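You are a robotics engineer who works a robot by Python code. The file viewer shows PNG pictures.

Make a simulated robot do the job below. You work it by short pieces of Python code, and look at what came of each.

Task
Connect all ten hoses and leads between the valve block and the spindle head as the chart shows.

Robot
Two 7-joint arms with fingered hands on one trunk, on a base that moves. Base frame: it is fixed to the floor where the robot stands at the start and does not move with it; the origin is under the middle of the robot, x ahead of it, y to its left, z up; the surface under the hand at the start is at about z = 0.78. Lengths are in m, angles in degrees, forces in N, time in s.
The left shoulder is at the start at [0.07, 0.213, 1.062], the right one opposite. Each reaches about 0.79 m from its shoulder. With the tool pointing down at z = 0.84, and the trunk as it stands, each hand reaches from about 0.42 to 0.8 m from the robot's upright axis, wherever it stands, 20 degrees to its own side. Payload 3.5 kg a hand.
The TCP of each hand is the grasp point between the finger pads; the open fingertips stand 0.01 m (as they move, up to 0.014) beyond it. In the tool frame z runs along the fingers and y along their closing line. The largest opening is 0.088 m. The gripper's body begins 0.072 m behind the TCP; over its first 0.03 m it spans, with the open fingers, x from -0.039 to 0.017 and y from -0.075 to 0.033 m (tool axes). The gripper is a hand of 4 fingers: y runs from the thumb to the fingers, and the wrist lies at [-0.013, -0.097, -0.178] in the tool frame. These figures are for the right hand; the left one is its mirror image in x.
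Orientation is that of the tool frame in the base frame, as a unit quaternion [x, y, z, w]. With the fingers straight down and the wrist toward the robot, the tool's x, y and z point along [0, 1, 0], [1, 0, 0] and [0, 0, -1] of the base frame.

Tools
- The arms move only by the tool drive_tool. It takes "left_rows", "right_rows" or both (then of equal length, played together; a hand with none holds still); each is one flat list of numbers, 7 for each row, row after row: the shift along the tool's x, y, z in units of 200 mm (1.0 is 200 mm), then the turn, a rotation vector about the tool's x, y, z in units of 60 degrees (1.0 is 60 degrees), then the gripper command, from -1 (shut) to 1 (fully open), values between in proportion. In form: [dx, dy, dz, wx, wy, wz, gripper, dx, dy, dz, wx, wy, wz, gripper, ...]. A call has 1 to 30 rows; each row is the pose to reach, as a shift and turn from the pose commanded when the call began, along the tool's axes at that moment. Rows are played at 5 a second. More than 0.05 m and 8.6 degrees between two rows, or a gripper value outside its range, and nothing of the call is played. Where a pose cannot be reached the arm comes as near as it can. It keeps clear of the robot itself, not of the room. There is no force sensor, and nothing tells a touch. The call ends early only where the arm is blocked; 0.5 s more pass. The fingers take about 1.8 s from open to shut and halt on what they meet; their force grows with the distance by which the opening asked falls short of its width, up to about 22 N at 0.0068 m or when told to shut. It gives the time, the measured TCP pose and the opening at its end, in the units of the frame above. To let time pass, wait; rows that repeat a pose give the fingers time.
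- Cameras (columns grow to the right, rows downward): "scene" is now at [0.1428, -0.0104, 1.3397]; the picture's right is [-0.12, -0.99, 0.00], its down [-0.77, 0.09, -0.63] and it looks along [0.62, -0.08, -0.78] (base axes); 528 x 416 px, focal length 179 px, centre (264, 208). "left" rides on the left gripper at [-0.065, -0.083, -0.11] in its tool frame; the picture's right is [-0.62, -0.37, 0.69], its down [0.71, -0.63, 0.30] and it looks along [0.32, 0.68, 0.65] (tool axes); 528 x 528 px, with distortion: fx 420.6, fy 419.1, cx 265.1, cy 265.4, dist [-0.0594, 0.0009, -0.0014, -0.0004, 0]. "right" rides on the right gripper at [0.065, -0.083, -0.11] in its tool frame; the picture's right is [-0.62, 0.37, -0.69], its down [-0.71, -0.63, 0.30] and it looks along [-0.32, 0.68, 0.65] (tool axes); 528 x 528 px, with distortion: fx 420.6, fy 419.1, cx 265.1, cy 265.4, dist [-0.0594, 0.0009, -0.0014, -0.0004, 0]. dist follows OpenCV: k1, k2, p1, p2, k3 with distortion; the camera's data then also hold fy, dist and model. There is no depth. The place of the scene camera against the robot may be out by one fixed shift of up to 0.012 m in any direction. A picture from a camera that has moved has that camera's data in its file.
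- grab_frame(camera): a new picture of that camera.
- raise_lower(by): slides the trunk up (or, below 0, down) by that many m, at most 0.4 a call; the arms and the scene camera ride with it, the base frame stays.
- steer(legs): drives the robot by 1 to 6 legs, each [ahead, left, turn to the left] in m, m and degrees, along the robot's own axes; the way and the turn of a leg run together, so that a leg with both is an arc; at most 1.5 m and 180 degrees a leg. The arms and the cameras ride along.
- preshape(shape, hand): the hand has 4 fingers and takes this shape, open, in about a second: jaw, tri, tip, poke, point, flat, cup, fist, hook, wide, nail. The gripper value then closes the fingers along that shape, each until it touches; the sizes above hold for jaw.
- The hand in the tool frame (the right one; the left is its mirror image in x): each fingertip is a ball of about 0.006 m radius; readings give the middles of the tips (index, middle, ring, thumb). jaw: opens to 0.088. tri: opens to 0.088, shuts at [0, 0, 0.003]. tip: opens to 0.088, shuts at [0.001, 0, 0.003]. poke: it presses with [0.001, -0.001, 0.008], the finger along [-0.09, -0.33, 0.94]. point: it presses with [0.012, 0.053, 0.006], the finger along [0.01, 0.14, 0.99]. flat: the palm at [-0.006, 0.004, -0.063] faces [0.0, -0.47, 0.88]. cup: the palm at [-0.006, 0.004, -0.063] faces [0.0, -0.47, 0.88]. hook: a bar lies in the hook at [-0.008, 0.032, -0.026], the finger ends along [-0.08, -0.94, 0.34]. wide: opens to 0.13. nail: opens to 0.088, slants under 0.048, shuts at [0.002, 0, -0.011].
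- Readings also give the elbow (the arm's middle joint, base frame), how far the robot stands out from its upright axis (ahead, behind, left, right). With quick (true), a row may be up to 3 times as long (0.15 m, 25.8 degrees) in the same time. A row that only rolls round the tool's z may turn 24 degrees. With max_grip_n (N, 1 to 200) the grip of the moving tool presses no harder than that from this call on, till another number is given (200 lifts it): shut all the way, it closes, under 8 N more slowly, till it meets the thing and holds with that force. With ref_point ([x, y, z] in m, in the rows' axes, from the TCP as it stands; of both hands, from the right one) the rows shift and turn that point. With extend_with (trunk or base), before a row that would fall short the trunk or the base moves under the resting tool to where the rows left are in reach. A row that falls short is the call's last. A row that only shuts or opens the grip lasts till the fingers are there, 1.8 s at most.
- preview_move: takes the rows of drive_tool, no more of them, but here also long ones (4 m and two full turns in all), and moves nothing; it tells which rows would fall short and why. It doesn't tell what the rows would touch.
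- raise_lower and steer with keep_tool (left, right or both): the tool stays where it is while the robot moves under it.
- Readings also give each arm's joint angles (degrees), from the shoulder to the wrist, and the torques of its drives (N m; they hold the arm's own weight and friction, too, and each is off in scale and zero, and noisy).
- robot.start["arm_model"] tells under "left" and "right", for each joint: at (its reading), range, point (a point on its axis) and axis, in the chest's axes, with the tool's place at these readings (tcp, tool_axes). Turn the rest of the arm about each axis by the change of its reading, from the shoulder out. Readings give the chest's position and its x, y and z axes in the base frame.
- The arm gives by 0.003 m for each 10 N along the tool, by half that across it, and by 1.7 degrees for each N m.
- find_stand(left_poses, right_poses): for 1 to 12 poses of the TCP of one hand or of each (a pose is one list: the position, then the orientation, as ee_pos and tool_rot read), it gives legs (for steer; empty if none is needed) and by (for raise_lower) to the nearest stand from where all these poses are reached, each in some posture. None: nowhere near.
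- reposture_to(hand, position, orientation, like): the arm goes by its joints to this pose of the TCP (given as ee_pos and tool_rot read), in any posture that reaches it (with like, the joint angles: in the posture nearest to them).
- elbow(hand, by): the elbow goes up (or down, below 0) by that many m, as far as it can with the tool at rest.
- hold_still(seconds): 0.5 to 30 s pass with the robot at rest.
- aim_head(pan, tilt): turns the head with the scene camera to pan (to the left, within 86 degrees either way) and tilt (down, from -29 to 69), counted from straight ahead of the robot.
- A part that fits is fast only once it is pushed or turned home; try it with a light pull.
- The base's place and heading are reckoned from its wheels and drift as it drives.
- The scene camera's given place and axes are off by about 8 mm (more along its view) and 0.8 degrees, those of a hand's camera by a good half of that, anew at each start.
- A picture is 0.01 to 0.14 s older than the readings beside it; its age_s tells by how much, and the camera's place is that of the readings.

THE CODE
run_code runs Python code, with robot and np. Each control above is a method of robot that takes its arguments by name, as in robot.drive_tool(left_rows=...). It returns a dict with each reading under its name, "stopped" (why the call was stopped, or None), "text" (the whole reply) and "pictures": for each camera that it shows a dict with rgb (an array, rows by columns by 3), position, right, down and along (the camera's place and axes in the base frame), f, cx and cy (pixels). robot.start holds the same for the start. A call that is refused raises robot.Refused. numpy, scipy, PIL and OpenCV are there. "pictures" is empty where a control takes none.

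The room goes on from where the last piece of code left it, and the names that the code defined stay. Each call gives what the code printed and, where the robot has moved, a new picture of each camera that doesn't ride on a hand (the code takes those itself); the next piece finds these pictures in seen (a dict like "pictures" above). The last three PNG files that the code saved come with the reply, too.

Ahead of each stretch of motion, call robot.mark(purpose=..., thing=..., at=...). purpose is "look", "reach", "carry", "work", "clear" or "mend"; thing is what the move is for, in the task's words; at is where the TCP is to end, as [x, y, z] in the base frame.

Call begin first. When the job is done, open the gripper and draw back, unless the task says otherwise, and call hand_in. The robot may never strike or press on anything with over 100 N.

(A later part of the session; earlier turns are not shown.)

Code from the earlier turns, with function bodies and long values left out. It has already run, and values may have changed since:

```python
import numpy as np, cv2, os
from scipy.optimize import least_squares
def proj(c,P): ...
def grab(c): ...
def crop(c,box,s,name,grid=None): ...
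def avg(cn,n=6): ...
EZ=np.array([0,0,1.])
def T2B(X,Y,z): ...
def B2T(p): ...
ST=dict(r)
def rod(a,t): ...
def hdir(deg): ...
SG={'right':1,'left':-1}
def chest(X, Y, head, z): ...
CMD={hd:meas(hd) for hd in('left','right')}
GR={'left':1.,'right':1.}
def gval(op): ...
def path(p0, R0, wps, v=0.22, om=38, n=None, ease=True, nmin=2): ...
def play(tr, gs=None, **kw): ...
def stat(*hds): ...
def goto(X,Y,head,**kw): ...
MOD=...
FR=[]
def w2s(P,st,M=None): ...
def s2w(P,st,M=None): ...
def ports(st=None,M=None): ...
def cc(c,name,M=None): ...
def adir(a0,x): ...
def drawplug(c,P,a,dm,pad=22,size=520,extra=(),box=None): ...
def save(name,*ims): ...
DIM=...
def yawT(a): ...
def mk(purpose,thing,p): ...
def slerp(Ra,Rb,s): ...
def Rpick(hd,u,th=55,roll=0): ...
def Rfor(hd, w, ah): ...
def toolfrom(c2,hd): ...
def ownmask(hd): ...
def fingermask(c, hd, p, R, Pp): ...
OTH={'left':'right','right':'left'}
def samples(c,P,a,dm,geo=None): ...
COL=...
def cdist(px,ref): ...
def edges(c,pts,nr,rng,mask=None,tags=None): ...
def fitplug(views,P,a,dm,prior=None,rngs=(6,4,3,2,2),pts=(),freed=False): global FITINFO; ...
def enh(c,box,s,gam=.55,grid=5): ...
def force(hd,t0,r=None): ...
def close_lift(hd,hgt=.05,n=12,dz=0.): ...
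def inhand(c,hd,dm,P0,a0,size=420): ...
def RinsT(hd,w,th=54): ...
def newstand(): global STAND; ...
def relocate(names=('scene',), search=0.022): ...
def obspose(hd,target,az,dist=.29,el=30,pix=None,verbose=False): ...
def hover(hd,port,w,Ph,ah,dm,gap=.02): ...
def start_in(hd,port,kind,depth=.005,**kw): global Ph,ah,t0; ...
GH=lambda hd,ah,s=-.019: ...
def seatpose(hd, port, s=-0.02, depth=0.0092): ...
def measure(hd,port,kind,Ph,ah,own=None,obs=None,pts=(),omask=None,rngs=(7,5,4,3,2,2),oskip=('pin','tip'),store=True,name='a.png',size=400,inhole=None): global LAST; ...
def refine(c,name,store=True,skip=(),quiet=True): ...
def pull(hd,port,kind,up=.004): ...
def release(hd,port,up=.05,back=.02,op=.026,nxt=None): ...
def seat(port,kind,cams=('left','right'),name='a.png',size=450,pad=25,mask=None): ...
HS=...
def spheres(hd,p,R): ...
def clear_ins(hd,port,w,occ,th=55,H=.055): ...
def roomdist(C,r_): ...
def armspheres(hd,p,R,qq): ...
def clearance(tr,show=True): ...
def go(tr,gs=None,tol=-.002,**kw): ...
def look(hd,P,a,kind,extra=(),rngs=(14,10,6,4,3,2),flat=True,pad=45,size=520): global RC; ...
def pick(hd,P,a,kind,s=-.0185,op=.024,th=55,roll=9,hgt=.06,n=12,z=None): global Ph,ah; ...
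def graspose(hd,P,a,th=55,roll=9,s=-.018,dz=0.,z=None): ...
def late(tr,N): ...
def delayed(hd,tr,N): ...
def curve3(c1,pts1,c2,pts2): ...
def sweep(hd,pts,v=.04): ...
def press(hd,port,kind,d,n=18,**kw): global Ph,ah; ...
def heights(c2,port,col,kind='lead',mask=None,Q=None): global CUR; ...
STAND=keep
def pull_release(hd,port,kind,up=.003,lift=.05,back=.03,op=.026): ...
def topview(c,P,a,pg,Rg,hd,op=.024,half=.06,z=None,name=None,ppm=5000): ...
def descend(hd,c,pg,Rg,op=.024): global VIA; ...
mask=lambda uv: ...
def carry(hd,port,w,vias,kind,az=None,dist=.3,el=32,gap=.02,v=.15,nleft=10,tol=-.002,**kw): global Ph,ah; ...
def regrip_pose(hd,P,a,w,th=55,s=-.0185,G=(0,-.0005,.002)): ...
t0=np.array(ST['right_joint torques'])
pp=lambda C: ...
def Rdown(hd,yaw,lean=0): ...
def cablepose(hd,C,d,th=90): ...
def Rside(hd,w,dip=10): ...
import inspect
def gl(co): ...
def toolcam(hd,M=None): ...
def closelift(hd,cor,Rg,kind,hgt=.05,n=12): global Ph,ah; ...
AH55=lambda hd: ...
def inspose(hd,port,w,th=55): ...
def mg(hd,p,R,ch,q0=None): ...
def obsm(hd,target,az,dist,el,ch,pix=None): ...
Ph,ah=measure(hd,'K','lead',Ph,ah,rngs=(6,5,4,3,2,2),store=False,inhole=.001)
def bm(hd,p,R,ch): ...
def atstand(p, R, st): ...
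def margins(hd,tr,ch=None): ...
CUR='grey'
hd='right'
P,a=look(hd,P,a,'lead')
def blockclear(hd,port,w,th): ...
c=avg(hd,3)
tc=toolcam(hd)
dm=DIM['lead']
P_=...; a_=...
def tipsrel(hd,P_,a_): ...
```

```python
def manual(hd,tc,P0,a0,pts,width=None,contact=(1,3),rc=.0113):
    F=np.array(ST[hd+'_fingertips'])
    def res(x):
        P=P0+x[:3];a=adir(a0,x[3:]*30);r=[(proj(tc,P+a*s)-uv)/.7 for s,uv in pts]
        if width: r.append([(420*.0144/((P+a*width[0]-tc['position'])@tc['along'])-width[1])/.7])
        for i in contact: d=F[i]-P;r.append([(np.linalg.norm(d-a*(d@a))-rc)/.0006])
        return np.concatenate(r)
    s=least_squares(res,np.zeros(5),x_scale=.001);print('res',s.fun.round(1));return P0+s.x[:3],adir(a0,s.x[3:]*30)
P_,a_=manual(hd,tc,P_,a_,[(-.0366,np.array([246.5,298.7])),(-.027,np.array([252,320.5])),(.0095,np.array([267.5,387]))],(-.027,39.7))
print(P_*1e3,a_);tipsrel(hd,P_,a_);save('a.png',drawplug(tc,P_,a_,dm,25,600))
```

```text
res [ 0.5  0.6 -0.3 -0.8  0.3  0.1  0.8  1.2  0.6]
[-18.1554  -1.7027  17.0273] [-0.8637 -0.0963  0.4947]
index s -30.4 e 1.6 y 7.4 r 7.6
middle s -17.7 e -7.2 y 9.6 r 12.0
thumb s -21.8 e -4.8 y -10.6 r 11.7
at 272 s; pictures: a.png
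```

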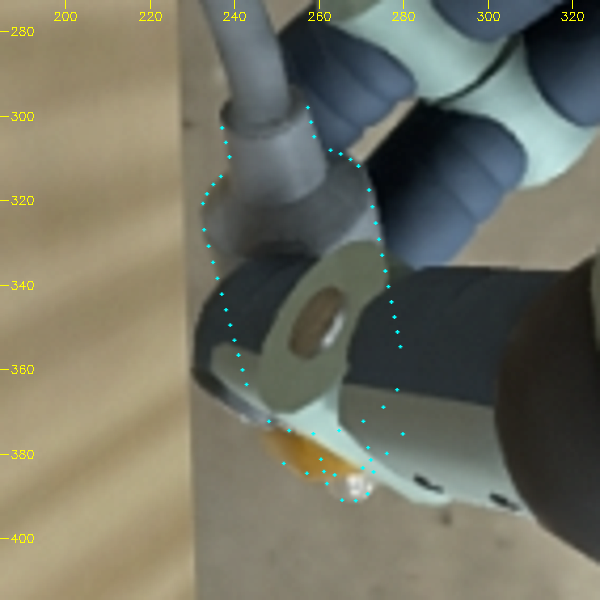

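```python
def blockclear(hd,port,w,th,s=-.0165):
    a_h=np.array([-np.sin(np.radians(th))*SG[hd],0,np.cos(np.radians(th))]);R=Rfor(hd,w,a_h);p=ports()[port]+[0,0,.001]-R@(np.array([0,0,.003])-s*a_h)
    C,r_=spheres(hd,p,R);far=np.linalg.norm(C-p,axis=1)>.03
    return [round(min(roomdist(C[m],r_[m])[k] for k in('valve','spindle'))*1e3) for m in(~far,far)],round(roomdist(C,r_)['plugs']*1e3)
for th in (55,61,68,72,76):
    print(th,[blockclear('right',pt,w,th) for pt,w in (('G',45),('G',60),('8',60),('5',60),('H',60))],bm('right',*inspose('right','G',55,th),chest(.01,.31,16,1.06)))
print(np.round(HS*1e3).astype(int).tolist())
```

```text
55 [([5, 8], 16), ([5, 8], 13), ([5, 12], 13), ([5, 8], 13), ([5, 12], 13)] 21
61 [([4, 4], 17), ([4, 4], 13), ([4, 9], 13), ([4, 4], 13), ([4, 9], 13)] 21
68 [([4, -1], 18), ([4, -1], 13), ([4, 3], 14), ([4, -1], 14), ([4, 4], 14)] 22
72 [([4, -3], 18), ([4, -3], 13), ([4, -8], 14), ([4, -3], 14), ([4, 2], 14)] 23
76 [([4, -6], 18), ([4, -6], 13), ([4, -18], 14), ([4, -6], 14), ([4, -1], 14)] 24
[[6, 19, 3, 6], [6, 25, -7, 8], [6, 34, -22, 9], [6, 36, -36, 9], [6, 36, -50, 12], [-8, 19, 3, 6], [-8, 25, -7, 8], [-8, 34, -22, 9], [-8, 36, -36, 9], [-8, 36, -50, 12], [-22, 22, -27, 9], [-22, 4, -32, 8], [-22, 30, -40, 9], [-25, 30, -55, 13], [0, -19, 2, 7], [0, -24, -10, 9], [0, -27, -25, 8], [0, -30, -40, 11], [0, -34, -62, 18], [-20, 12, -72, 19], [-20, -20, -88, 19], [0, 15, -70, 19], [-13, -55, -120, 38], [-13, -97, -178, 45], [68, -88, -116, 18]]
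at 272 s; pictures: none, as the robot has not moved
```

```python
Ph,ah=P_,a_
cs=avg('scene',4);cl=avg('left',3);save('a.png',enh(cs,(260,180,400,320),6,.7,20));save('b.png',crop(cl,(0,0,528,528),1.6,None,50))
```

```text
at 272 s; pictures: a.png, b.png
```

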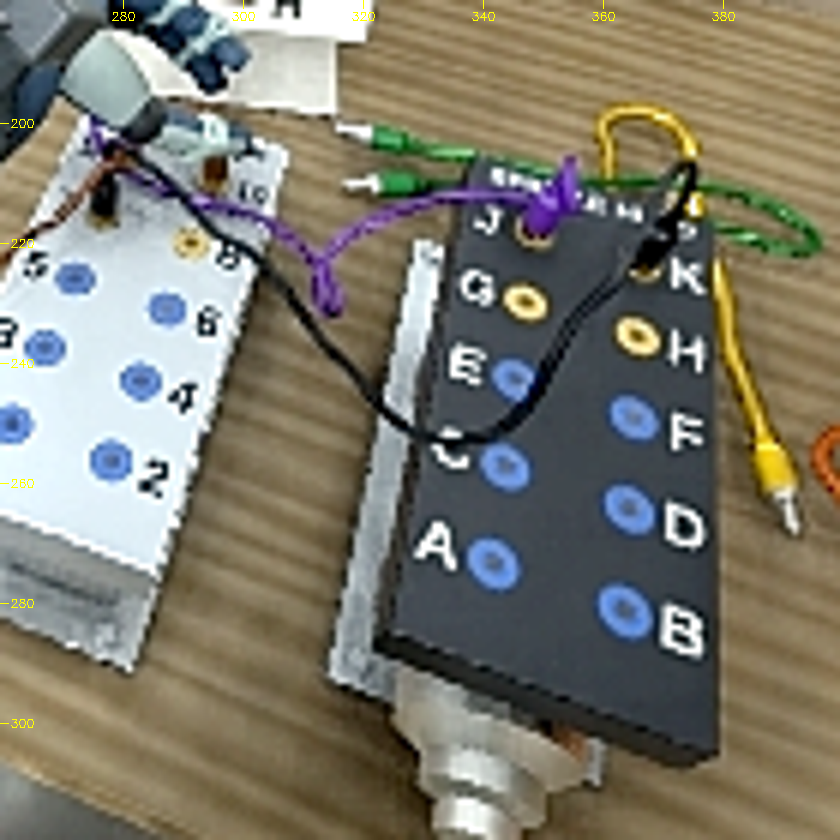

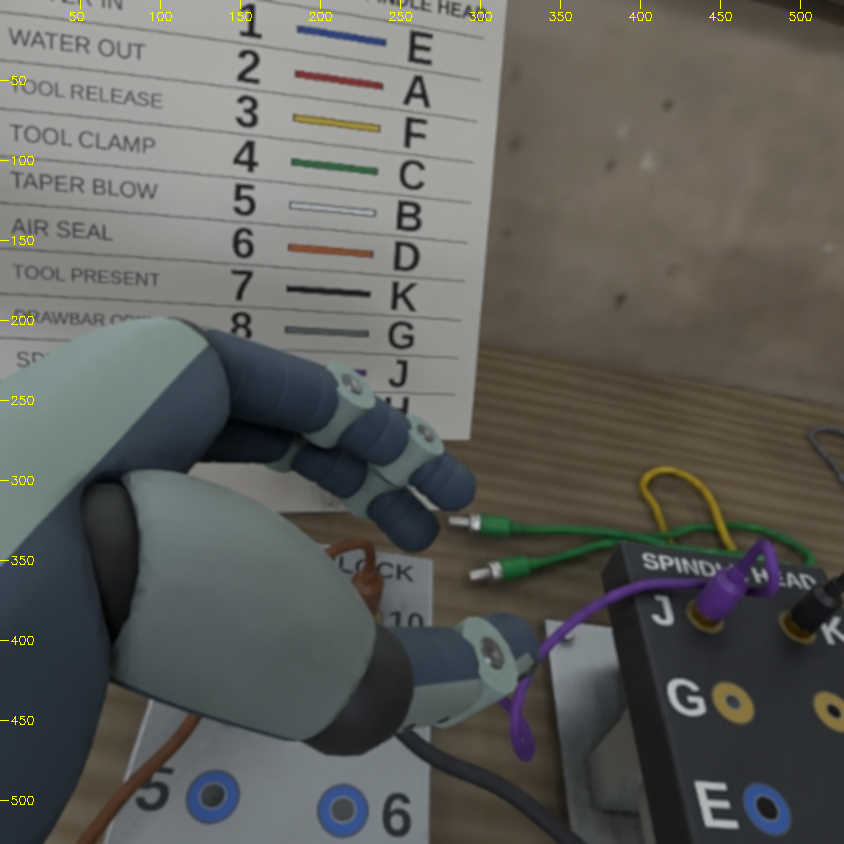

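```python
def tonow(c,name,st):
    c=cc(c,name);o=dict(c);f_=lambda X:w2s(s2w(X,st),STAND);p0_=np.array(c['position']);o['position']=f_(p0_)
    for k in('right','down','along'):o[k]=f_(p0_+np.array(c[k]))-f_(p0_)
    return o
f3=[f_ for f_ in FR if f_['name']=='scene' and f_['st']==STAND-1][-1]
c3=tonow(f3['c'],'scene',STAND-1);c4=cc(cs,'scene')
CB=curve3(c4,[(374,207),(370,215),(362,227),(354,236),(349,246),(343,251.5),(335,253),(326,250),(318,241),(308,230),(296,218),(284,207)],c3,[(375,168),(372,180),(368,192),(366,200),(360,207),(352,210),(345,207),(335,199),(322,191),(310,184),(298,180),(290,178)])
print(np.array([B2T(x) for x in CB]).round(3))
```

```text
[[0.652 0.088 0.975]
 [0.628 0.094 0.968]
 [0.579 0.112 0.971]
 [0.534 0.133 0.987]
 [0.518 0.135 0.968]
 [0.508 0.142 0.954]
 [0.493 0.16  0.96 ]
 [0.409 0.204 1.105]
 [0.388 0.222 1.155]
 [0.525 0.229 0.967]
 [0.548 0.266 0.968]
 [0.577 0.306 0.959]]
at 272 s; pictures: none, as the robot has not moved
```

```python
STM=(.01,.31,16)
ph,Ri=hover(hd,'G',60,Ph,ah,dm);Rm=slerp(Rpick('right',-60,55,9),Ri,.7)
pe,Re=atstand(T2B(.57,-.08,.97),Rm,STM);print(B2T(pe))
p0,Rc0=CMD[hd];opts=[]
for u_ in (-75,-50):
  for via in (T2B(.80,-.22,.92),T2B(.74,-.25,.92)):
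    tr=path(p0,Rc0,[(via,Rpick('right',u_,60,8)),(pe,Re)],v=.18,om=42);m_=margins(hd,tr);print(u_,len(tr),m_);opts.append((min(m_),tr))
tr=path(p0,Rc0,[((p0+pe)/2+[0,0,.02],slerp(Rc0,Re,.5)),(pe,Re)],v=.18,om=42);m_=margins(hd,tr);print(len(tr),m_);opts.append((min(m_),tr))
```

```text
[ 0.7709 -0.0832  0.9678]
-75 18 [33, 42, 42, 42, 44, 40, 38, 37, 39, 34, 30, 27, 24, 21, 19, 17, 15, 15]
-75 18 [33, 44, 40, 43, 41, 39, 39, 38, 31, 27, 24, 21, 19, 17, 16, 15, 15, 15]
-50 22 [33, 42, 43, 43, 45, 44, 43, 43, 39, 33, 28, 24, 22, 21, 20, 19, 18, 17, 16, 15, 15, 15]
-50 22 [33, 43, 41, 43, 45, 43, 44, 39, 32, 27, 22, 18, 16, 15, 14, 14, 14, 14, 14, 14, 14, 15]
13 [33, 41, 34, 36, 39, 38, 35, 30, 25, 21, 17, 15, 15]
at 272 s; pictures: none, as the robot has not moved
```

```python
mk('carry','grey lead to port G',ph)
r=go({hd:tr});print(r['right_opening'])
if r['right_opening']>.003:
    r=goto(*STM);newstand();MOD['so'][STAND]=MOD['so'][STAND-2].copy();relocate(('scene',))
stat();cs=avg('scene',4);save('a.png',enh(cs,(270,140,500,300),4,.8,20));save('b.png',grab('left')['rgb'],grab('right')['rgb'])
```

```text
rows 13 near: {}
0.0047
stand [ 0.008  0.307 15.9    1.06 ] offset [-3.2  1.9  0.1  0.1  0.1  8.1] [['1', '2', 'A', 'B', 'C', 'D', 'E', 'F', 'G']] res 0.3
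left T [0.4459 0.3124 1.0278] err mm [0. 0. 0.] deg 0.0 open 0.0249 q [126.3, 26.7, 71.6, 125.8, 25.0, 22.3, 27.4] elb [0.21 0.69 1.22]
right T [ 0.571  -0.0864  0.9667] err mm [0. 0. 0.] deg 0.0 open 0.0047 q [165.3, 38.1, -64.0, 102.5, -55.7, -4.2, -13.4] elb [ 0.26 -0.05  1.26]
at 277 s; pictures: scene, a.png, b.png
```

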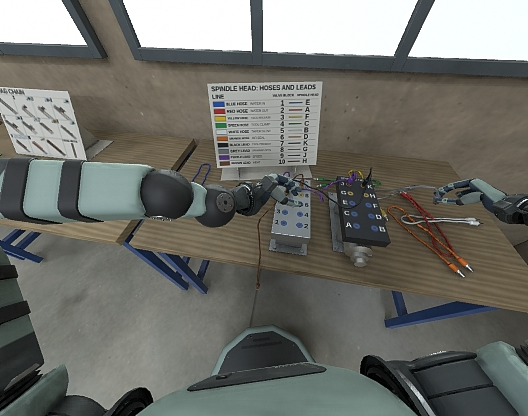

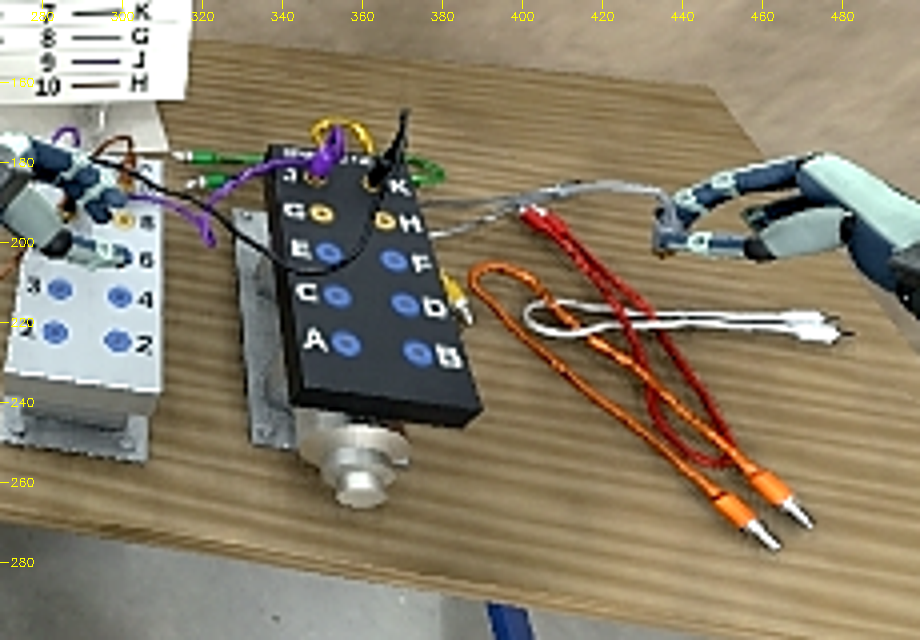

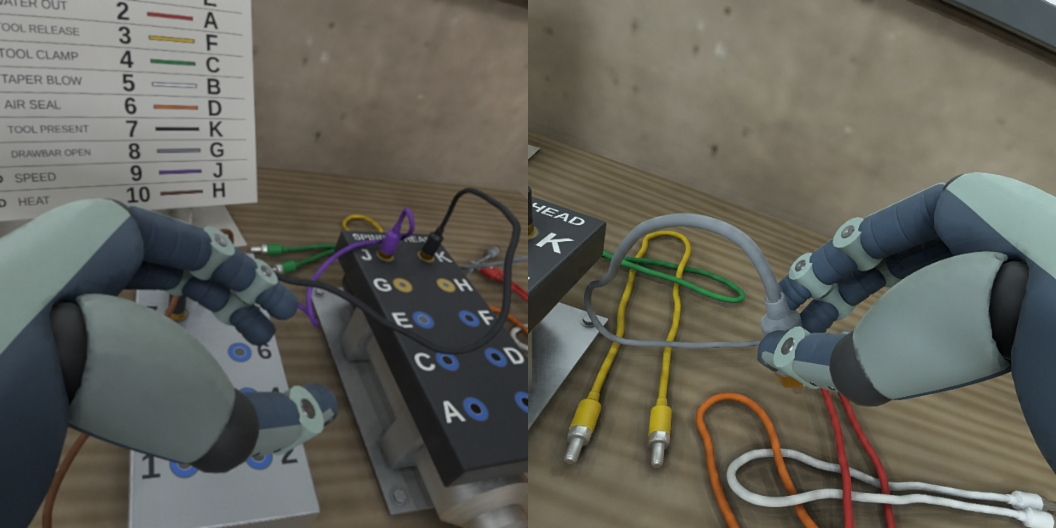

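```python
c=grab(hd);save('c.png',enh(c,(220,285,300,400),6,.7,10));print(ST['right_fingertips'])
carry(hd,'G',60,[(T2B(.585,.02,.968),.75)],'lead',az=140,dist=.31,el=30,v=.12,nleft=8)
```

```text
[[0.0062, 0.0094, 0.0036], [-0.0078, 0.0088, 0.0029], [-0.0211, -0.003, -0.0551], [-0.0004, -0.0091, 0.0032]]
rows 11 near: {'r-plugs': (23, 10)}
opening 0.0048
r:E,F,G 0.8mm/0.1px l:2,8,A,C,E,F,G,H 1.4mm/0.3px tip-port T mm [-1.5  0.7 18.7] nut gap 28.7 tilt [-3.   0.2] in hand [-19.   -1.8  17.9] [-0.87  -0.141  0.473] [18, 38]
at 280 s; pictures: scene, c.png, a.png, b.png
```

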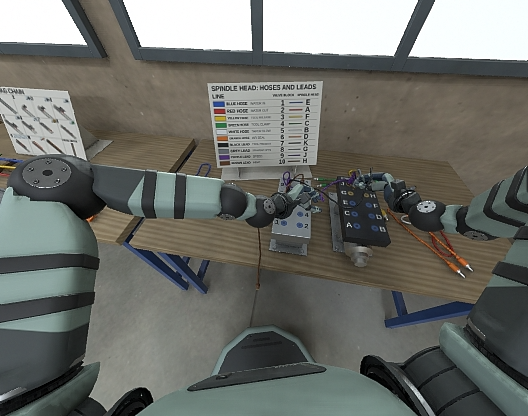

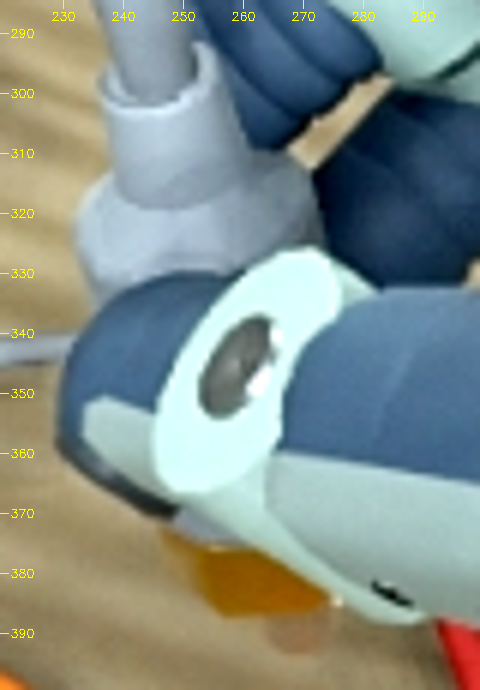

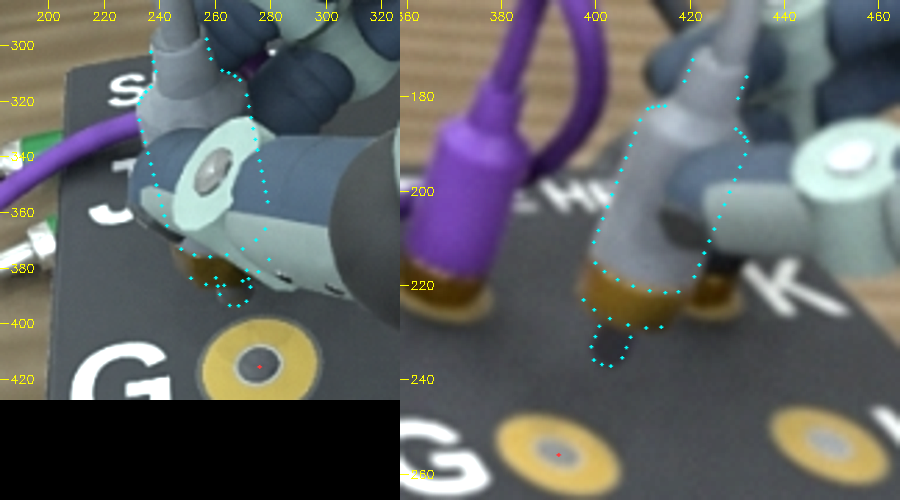

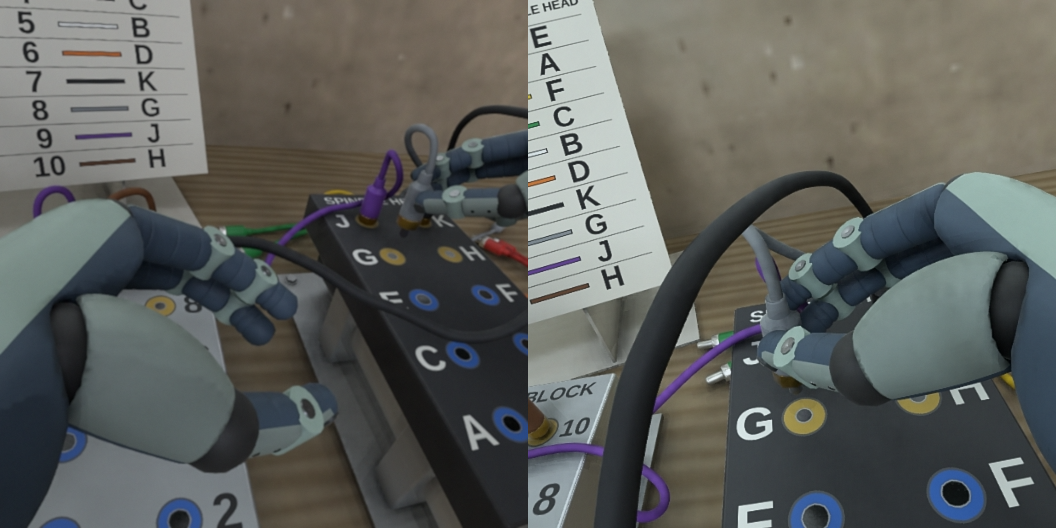

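```python
start_in(hd,'G','lead',depth=.006);tipsrel(hd,Ph,ah)
```

```text
F [ 0.6 -0.7  4.9] 0.0047
r:E,F,G 0.6mm/0.1px l:2,8,A,C,E,F,G,H 1.4mm/0.4px tip-port T mm [-0.2  1.2 -2.8] nut gap 7.2 tilt [-0.5  1.7] in hand [-17.6  -2.6  18. ] [-0.857 -0.168  0.487] [18, 31]
index s -30.7 e 0.2 y 6.9 r 6.9
middle s -18.9 e -7.3 y 8.9 r 11.5
thumb s -22.6 e -4.0 y -10.4 r 11.1
at 282 s; pictures: scene, a.png
```

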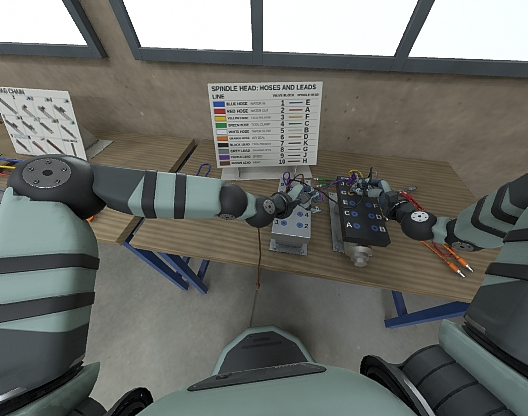

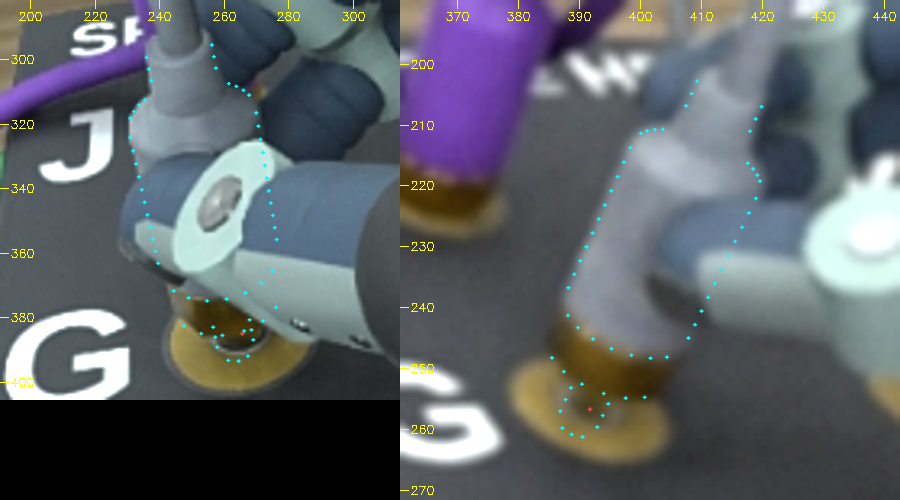

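```python
def push(hd,port,kind,d,n=None,gap=None,**kw):
    global Ph,ah
    p1,R1_=CMD[hd];p2=p1-[0,0,d]-hdir(yawT(R1_[:,2]))*.08*d;mk('work',CUR+' '+kind+' home in port '+port,p2)
    g0=LAST['P'][2]-LAST['Q'][2]
    r=play({hd:path(p1,R1_,[(p2,R1_)],n=max(2,int(d/.003)+1),ease=False)},**({'max_grip_n':n} if n else {}));print('F',force(hd,t0),r[hd+'_opening'])
    Ph,ah=measure(hd,port,kind,Ph,ah,rngs=(7,5,4,3,2,2),store=False,inhole=gap if gap is not None else max(.001,g0-.45*d),**kw);print('give',(B2T(LAST['p']-CMD[hd][0])*1e3).round(1));tipsrel(hd,Ph,ah)
push(hd,'G','lead',.008,n=14)
```

```text
F [ 0.3 -1.8 12.5] 0.0037
r:E,F 0.9mm/0.0px l:2,8,A,C,E,F,G 1.4mm/0.3px tip-port T mm [-0.1  0.2 -5.3] nut gap 4.7 tilt [-2.1  0.3] in hand [-16.3  -2.2  17.2] [-0.874 -0.184  0.45 ] [18, 29]
give [-0.4 -0.   5.9]
index s -29.4 e 0.0 y 5.9 r 5.9
middle s -17.1 e -7.9 y 7.3 r 10.8
thumb s -22.0 e -4.7 y -9.9 r 11.0
at 283 s; pictures: scene, a.png
```

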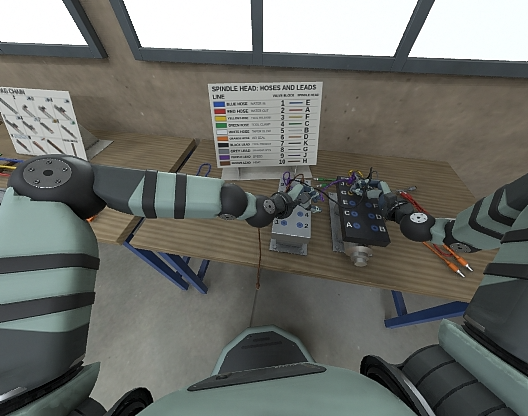

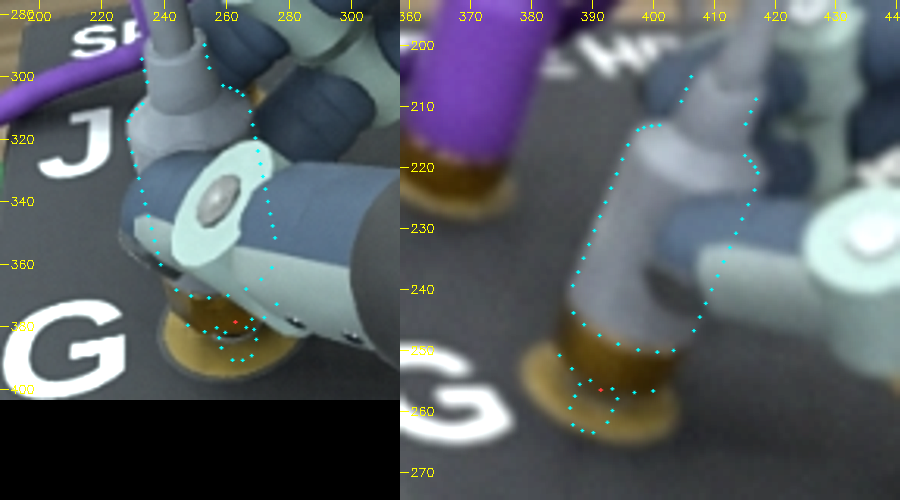

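```python
def regrip(hd,port,kind,w,th=56,s=-.017,off=(0,0,0),n=17,**kw):
    global Ph,ah
    L=LAST;Q=L['Q'];g=L['P'][2]-Q[2];am=(L['a']-EZ)/np.linalg.norm(L['a']-EZ);Pm=Q-am*g/abs(am[2])
    pg,Rg,Ph,ah=regrip_pose(hd,Pm,am,w,th=th,s=s,G=(0,-.0005,.0012))
    p0,R0_=CMD[hd];pc=p0.copy();pc[2]=L['p'][2]-off[2]-.001;p2=pg-np.array(off)
    mk('work',CUR+' '+kind+', deeper grip in port '+port,p2)
    tr=[((p0+pc)/2,R0_),(pc,R0_),(pc,R0_)]+path(pc,R0_,[(p2,Rg)],n=3,ease=False)+[(p2,Rg)]
    r=play({hd:tr},{hd:[GR[hd],gval(.022),gval(.022),gval(.022),gval(.022),gval(.022),-1]},max_grip_n=n);print('opening',r[hd+'_opening'],'F',force(hd,t0))
    Ph,ah=measure(hd,port,kind,Ph,ah,rngs=(6,5,4,3,2,2),store=False,inhole=g,**kw);tipsrel(hd,Ph,ah)
regrip(hd,'G','lead',60)
```

```text
opening 0.0104 F [0.3 1.  0.4]
r:E,F 1.5mm/0.1px l:2,8,A,C,E,F,G 1.3mm/0.4px tip-port T mm [ 0.2  0.1 -4.8] nut gap 5.2 tilt [0.8 0.6] in hand [-13.4  -0.3  10.5] [-0.813  0.023  0.582] [31, 31]
index s -22.1 e 6.2 y 9.6 r 11.4
middle s -9.4 e -1.1 y 12.5 r 12.5
thumb s -15.1 e 1.8 y -13.5 r 13.6
at 285 s; pictures: scene, a.png
```

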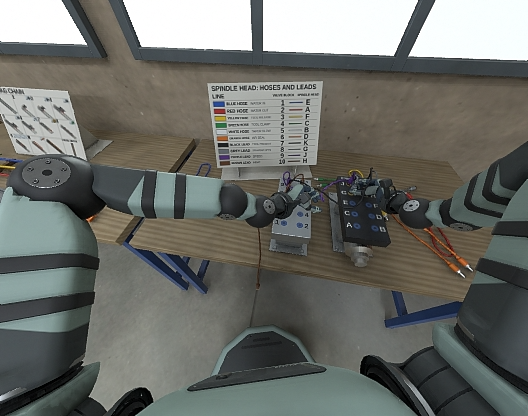

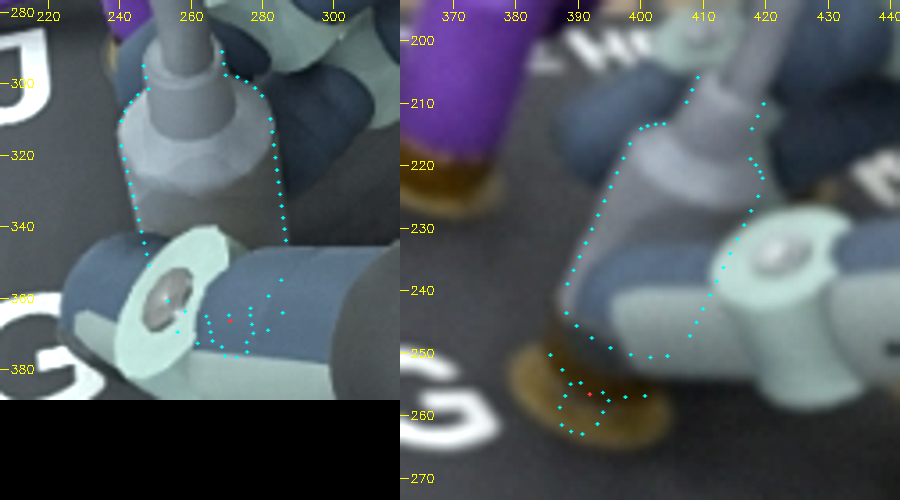

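```python
push(hd,'G','lead',.0135,n=18,gap=.001)
```

```text
F [ 2.2  4.1 15. ] 0.0092
r:E,F 1.0mm/0.0px l:2,8,A,C,E,F,G 1.1mm/0.4px tip-port T mm [  0.9  -0.1 -12.2] nut gap -2.2 tilt [ 4.7 -0.6] in hand [-15.2  -0.1   9. ] [-0.807  0.084  0.584] [3, 19]
give [1.  2.9 6.5]
index s -21.3 e 7.6 y 8.1 r 11.1
middle s -10.4 e -0.2 y 10.9 r 10.9
thumb s -20.1 e 4.7 y -6.3 r 7.8
at 287 s; pictures: scene, a.png
```

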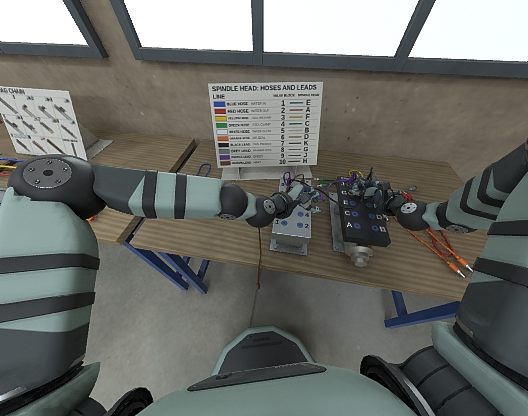

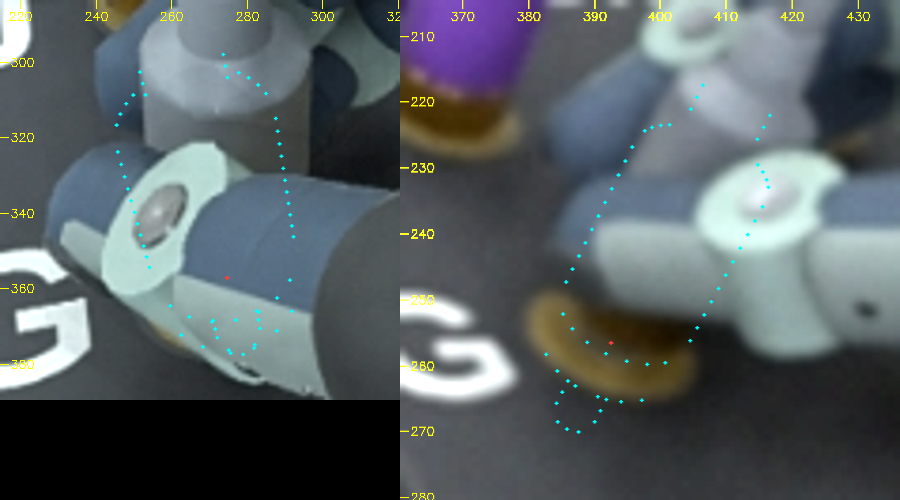

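```python
own=avg('right',3);obs=avg('left',3);print(ST['right_fingertips']);stat()
save('a.png',enh(own,(200,240,350,400),4,.6,20),enh(obs,(360,180,460,287),6,.6,10));save('b.png',own['rgb'],obs['rgb'])
```

```text
[[0.007, 0.0062, 0.0023], [-0.0062, 0.0099, 0.0022], [-0.021, -0.0041, -0.0549], [0.0034, -0.008, 0.0013]]
left T [0.5017 0.2491 0.9527] err mm [0.9 0.2 1.7] deg 0.22 open 0.0249 q [113.1, 10.3, 66.5, 108.6, 14.7, 27.0, 14.8] elb [0.28 0.63 1.16]
right T [0.6181 0.1252 0.9119] err mm [1.  4.9 7.4] deg 0.76 open 0.0092 q [140.7, 20.1, -34.8, 119.9, -50.0, 32.4, 23.4] elb [0.35 0.06 1.25]
at 287 s; pictures: a.png, b.png
```

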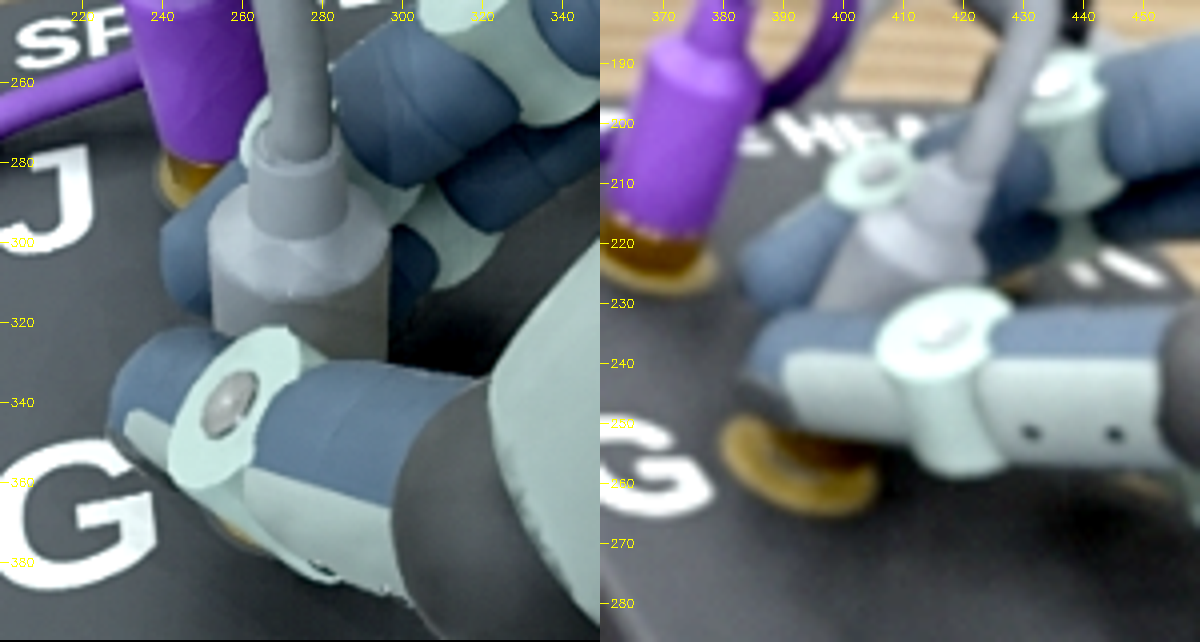

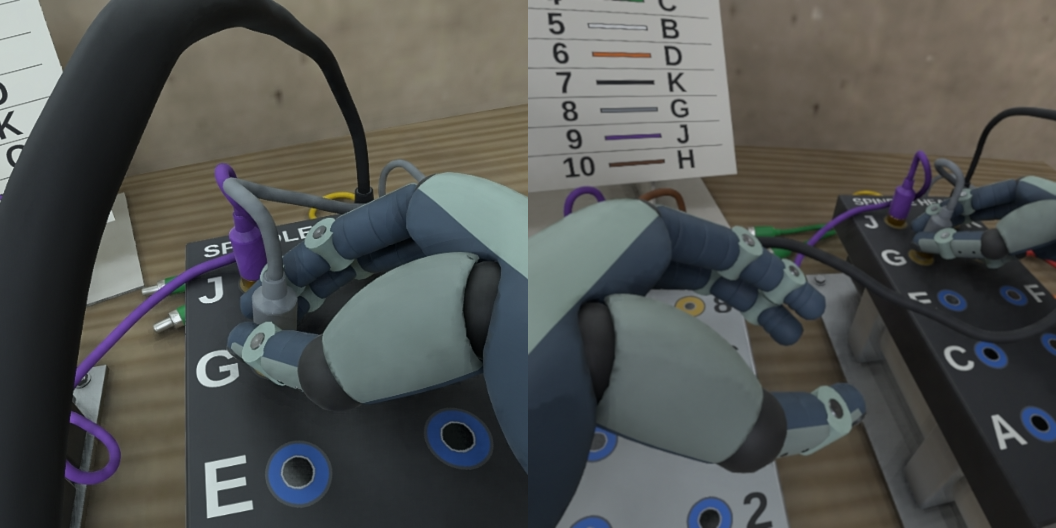

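```python
p0,R0_=CMD[hd];pc=p0+[0,0,.0065];p2=p0+[0,0,.014]-hdir(60)*.003
mk('mend','grey lead, new grip in port G',p2)
r=play({hd:[(pc-[0,0,.002],R0_),(pc,R0_),(pc,R0_),(p2,R0_),(p2,R0_)]},{hd:[GR[hd],gval(.022)]})
def freeplug(hd,port,kind,g0,a0=None,name='a.png'):
    global LAST
    dm=DIM[kind];own=grab(hd);obs=grab(OTH[hd]);co=refine(own,hd,False);cb=refine(obs,OTH[hd],False);p,R=toolfrom(co,hd);Q=ports()[port]
    a0=-EZ if a0 is None else a0;P0=Q-a0*g0/abs(a0[2]);fm=fingermask(cb,hd,p,R,P0-.018*a0)
    P,a=fitplug([(co,ownmask(hd),['pin','tip','nut','ring']),(cb,fm,['pin','tip'])],P0,a0,dm,lambda P,a:np.r_[(P+a*(Q[2]-P[2])/a[2]-Q)[:2]/.0005,(P[2]-P0[2])/.003],rngs=(8,6,4,3,2,2))
    print('gap',round((P[2]-Q[2])*1e3,1),'tilt',np.degrees(B2T(a)[:2]).round(1),FITINFO,'tool-cmd',(B2T(p-CMD[hd][0])*1e3).round(1));tipsrel(hd,R.T@(P-p),R.T@a)
    LAST=dict(own=own,obs=obs,co=co,cb=cb,p=p,R=R,P=P,a=a,Q=Q,hd=hd,dm=dm,cmd=CMD[hd])
    save(name,drawplug(co,P,a,dm,25,450,extra=[Q]),drawplug(cb,P,a,dm,14,450,extra=[Q]));return R.T@(P-p),R.T@a
Ph,ah=freeplug(hd,'G','lead',.005,(-EZ+hdir(60)*.1)/1.005)
```

```text
r:E,F 0.4mm/0.0px l:2,8,A,C,E,F,G 1.2mm/0.3px gap 4.7 tilt [1.3 4.2] [36, 40] tool-cmd [-1.1 -0.8 -0.6]
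index s -22.4 e 1.8 y 17.0 r 17.1
middle s -10.7 e -7.2 y 17.0 r 18.5
thumb s -17.2 e -3.3 y -18.3 r 18.6
at 288 s; pictures: scene, a.png
```

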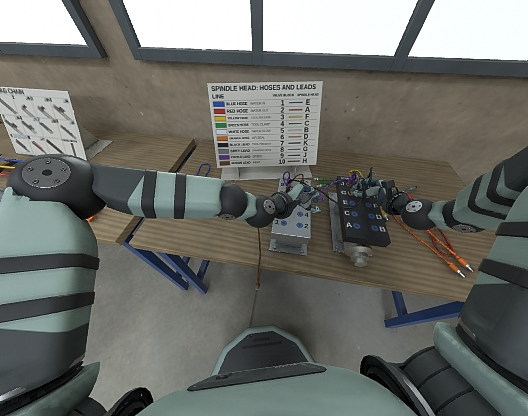

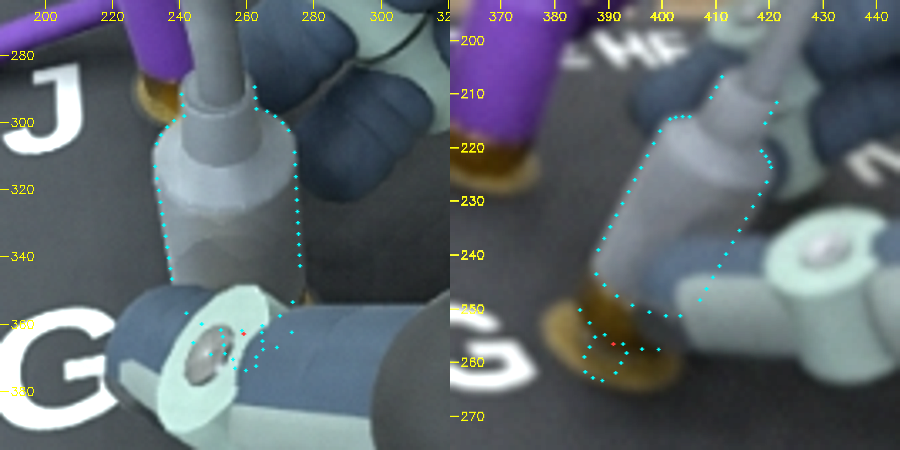

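```python
p0,R0_=CMD[hd];p1=p0+hdir(60)*.0023
r=play({hd:[(p1,R0_)]*2},{hd:[GR[hd],-1]},max_grip_n=17);print(r['right_opening'],force(hd,t0))
Ph,ah=measure(hd,'G','lead',Ph,ah,rngs=(6,5,4,3,2,2),store=False,inhole=.0047);tipsrel(hd,Ph,ah)
```

```text
0.0108 [ 0.7  1.8 -0.4]
r:E,F 0.5mm/0.0px l:2,8,A,C,E,F,G 0.9mm/0.3px tip-port T mm [ 0.2  0.3 -5.8] nut gap 4.2 tilt [1.9 2.2] in hand [-13.7  -0.6  12.7] [-0.793  0.025  0.609] [25, 36]
index s -21.7 e 5.0 y 9.1 r 10.4
middle s -10.5 e -3.8 y 11.6 r 12.2
thumb s -17.5 e 0.4 y -11.9 r 11.9
at 290 s; pictures: scene, a.png
```

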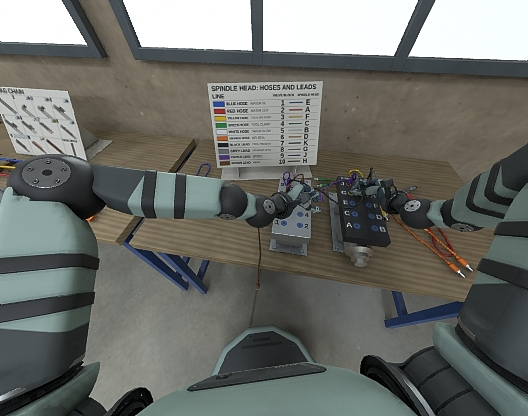

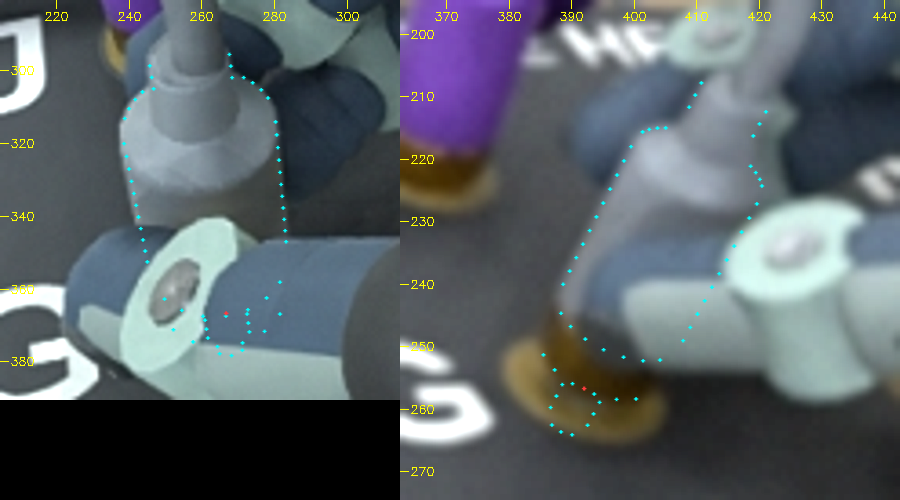

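```python
def push2(hd,port,kind,d,n=None,gap=None,up=1.,back=.08,**kw):
    # set upright about the pin and press
    global Ph,ah
    L=LAST;g0=L['P'][2]-L['Q'][2];ax=np.cross(L['a'],-EZ);dR=rod(ax/max(np.linalg.norm(ax),1e-9),up*np.arcsin(np.linalg.norm(ax)))
    p0,R0_=CMD[hd];p1=p0+(dR-np.eye(3))@(L['p']-L['Q']);R1_=dR@R0_;p2=p1-[0,0,d]-hdir(yawT(R1_[:,2]))*back*d;mk('work',CUR+' '+kind+' home in port '+port,p2)
    k=max(2,int(d/.003)+1);tr=[(p1+(p2-p1)*(i+1)/k,R1_) for i in range(k)]
    r=play({hd:tr},**({'max_grip_n':n} if n else {}));print('F',force(hd,t0),r[hd+'_opening'])
    Ph,ah=measure(hd,port,kind,Ph,ah,rngs=(7,5,4,3,2,2),store=False,inhole=gap if gap is not None else max(.001,g0-.35*d),**kw);print('give',(B2T(LAST['p']-CMD[hd][0])*1e3).round(1));tipsrel(hd,Ph,ah)
push2(hd,'G','lead',.010,n=20,back=.04)
```

```text
F [ 2.6  1.4 12.1] 0.0101
r:E,F 0.6mm/0.0px l:2,8,A,C,E,F,G 1.0mm/0.4px tip-port T mm [-0.   0.5 -5.5] nut gap 4.4 tilt [-0.9  5.6] in hand [-11.7  -0.7   9.9] [-0.754 -0.044  0.656] [24, 34]
give [0.5 0.5 6.7]
index s -18.9 e 7.0 y 6.8 r 9.7
middle s -7.0 e -4.0 y 8.9 r 9.8
thumb s -16.0 e 2.4 y -10.0 r 10.3
at 291 s; pictures: scene, a.png
```

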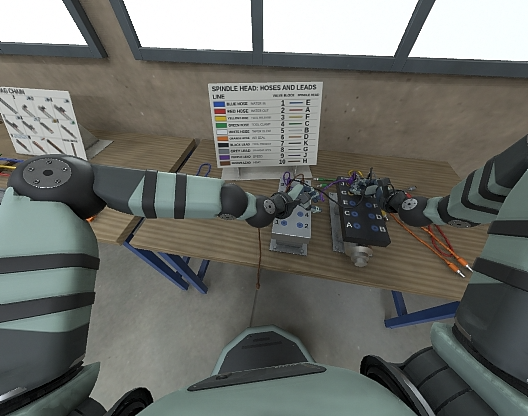

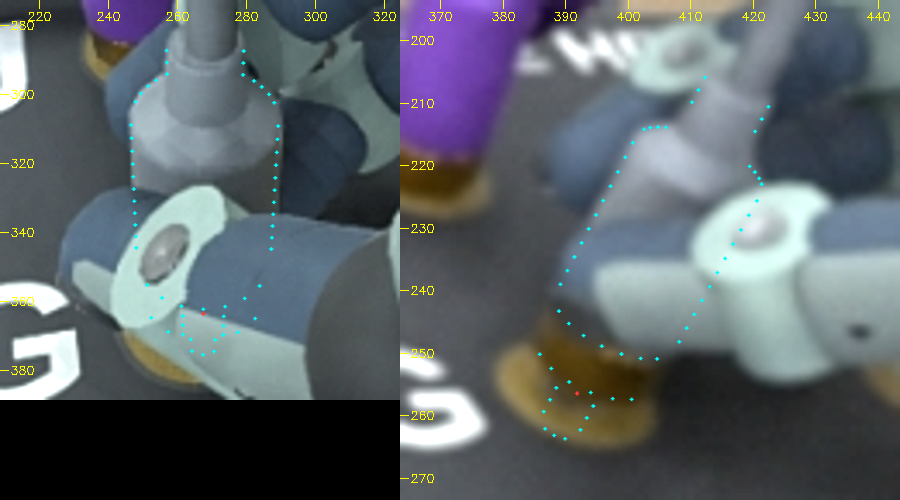

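```python
def nudge(hd,port,kind,dv,k=3,gap=None,**kw):
    global Ph,ah
    p0,R0_=CMD[hd];p2=p0+T2B(*dv);g0=LAST['P'][2]-LAST['Q'][2];mk('work',CUR+' '+kind+' home in port '+port,p2)
    r=play({hd:[(p0+(p2-p0)*(i+1)/k,R0_) for i in range(k)]});print('F',force(hd,t0),r[hd+'_opening'])
    Ph,ah=measure(hd,port,kind,Ph,ah,rngs=(7,5,4,3,2,2),store=False,inhole=gap if gap is not None else max(.001,g0-.0015),**kw);print('give',(B2T(LAST['p']-CMD[hd][0])*1e3).round(1));tipsrel(hd,Ph,ah)
nudge(hd,'G','lead',(-.0003,.003,-.0005))
```

```text
F [ 3.8 -0.5 11.3] 0.0096
r:E,F 1.1mm/0.1px l:2,8,A,C,E,F,G 1.0mm/0.3px tip-port T mm [ 0.   0.6 -5.8] nut gap 4.1 tilt [0.1 5.5] in hand [-11.4  -0.3   9.4] [-0.747 -0.029  0.664] [24, 33]
give [ 0.4 -2.1  6.4]
index s -18.2 e 7.3 y 6.7 r 9.9
middle s -7.1 e -4.4 y 9.6 r 10.6
thumb s -15.6 e 2.7 y -10.1 r 10.5
at 292 s; pictures: scene, a.png
```

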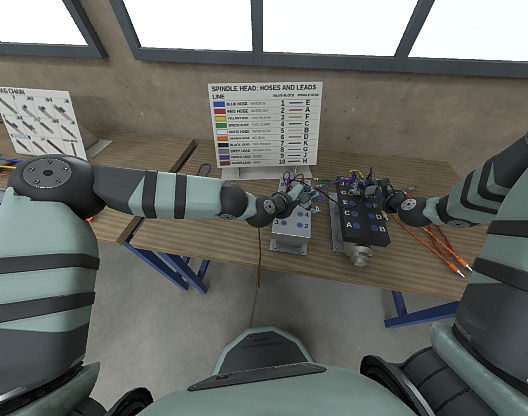

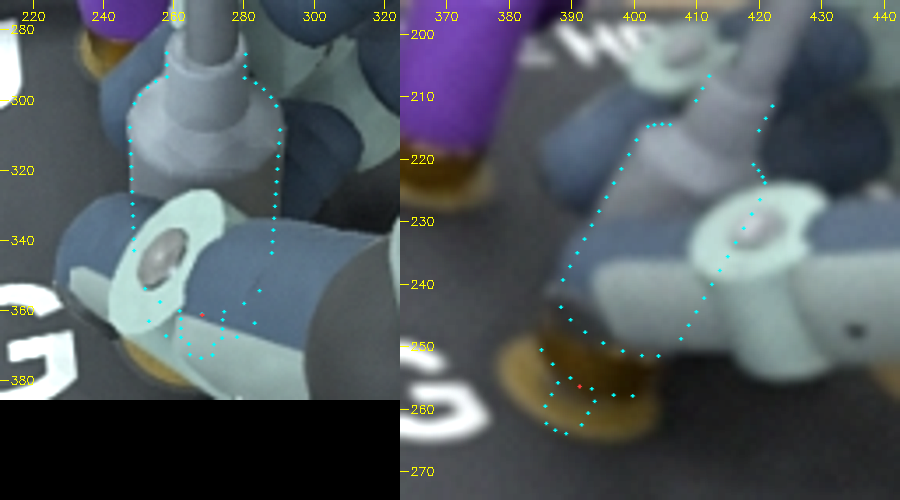

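```python
obs=avg('left',4);cs=avg('scene',4);L=LAST
C,r_=spheres(hd,L['p'],L['R']);print(np.round((C[:,2]-r_-L['Q'][2])*1e3,1));print(roomdist(C,r_));print((L['p']+L['R']@np.array(ST['right_fingertips']).T.T[2])[2]-L['Q'][2])
save('a.png',enh(obs,(350,150,528,320),5,.55,20));save('b.png',enh(cs,(320,150,450,240),7,.7,20));print(np.array(ST['right_joint torques'])-t0,ST['right_joint angles'])
```

```text
[ 15.5  19.9  27.7  36.1  41.4   4.3   8.7  16.5  24.8  30.2   8.1  12.4  15.8  18.3  11.1  16.4  26.4  32.5  38.7  26.9  37.   41.6  43.4  72.  126.5]
{'valve': np.float64(0.12519473962318708), 'spindle': np.float64(0.004282828235229747), 'table': np.float64(0.11861151544477055), 'chart': np.float64(0.20033771761279612), 'plugs': np.float64(0.011260479110482842)}
0.03499395425437213
[-4.23  0.84  0.07  3.93  1.85 -1.97 -0.21] [142.4, 16.9, -35.4, 120.4, -46.2, 30.5, 27.2]
at 292 s; pictures: a.png, b.png
```

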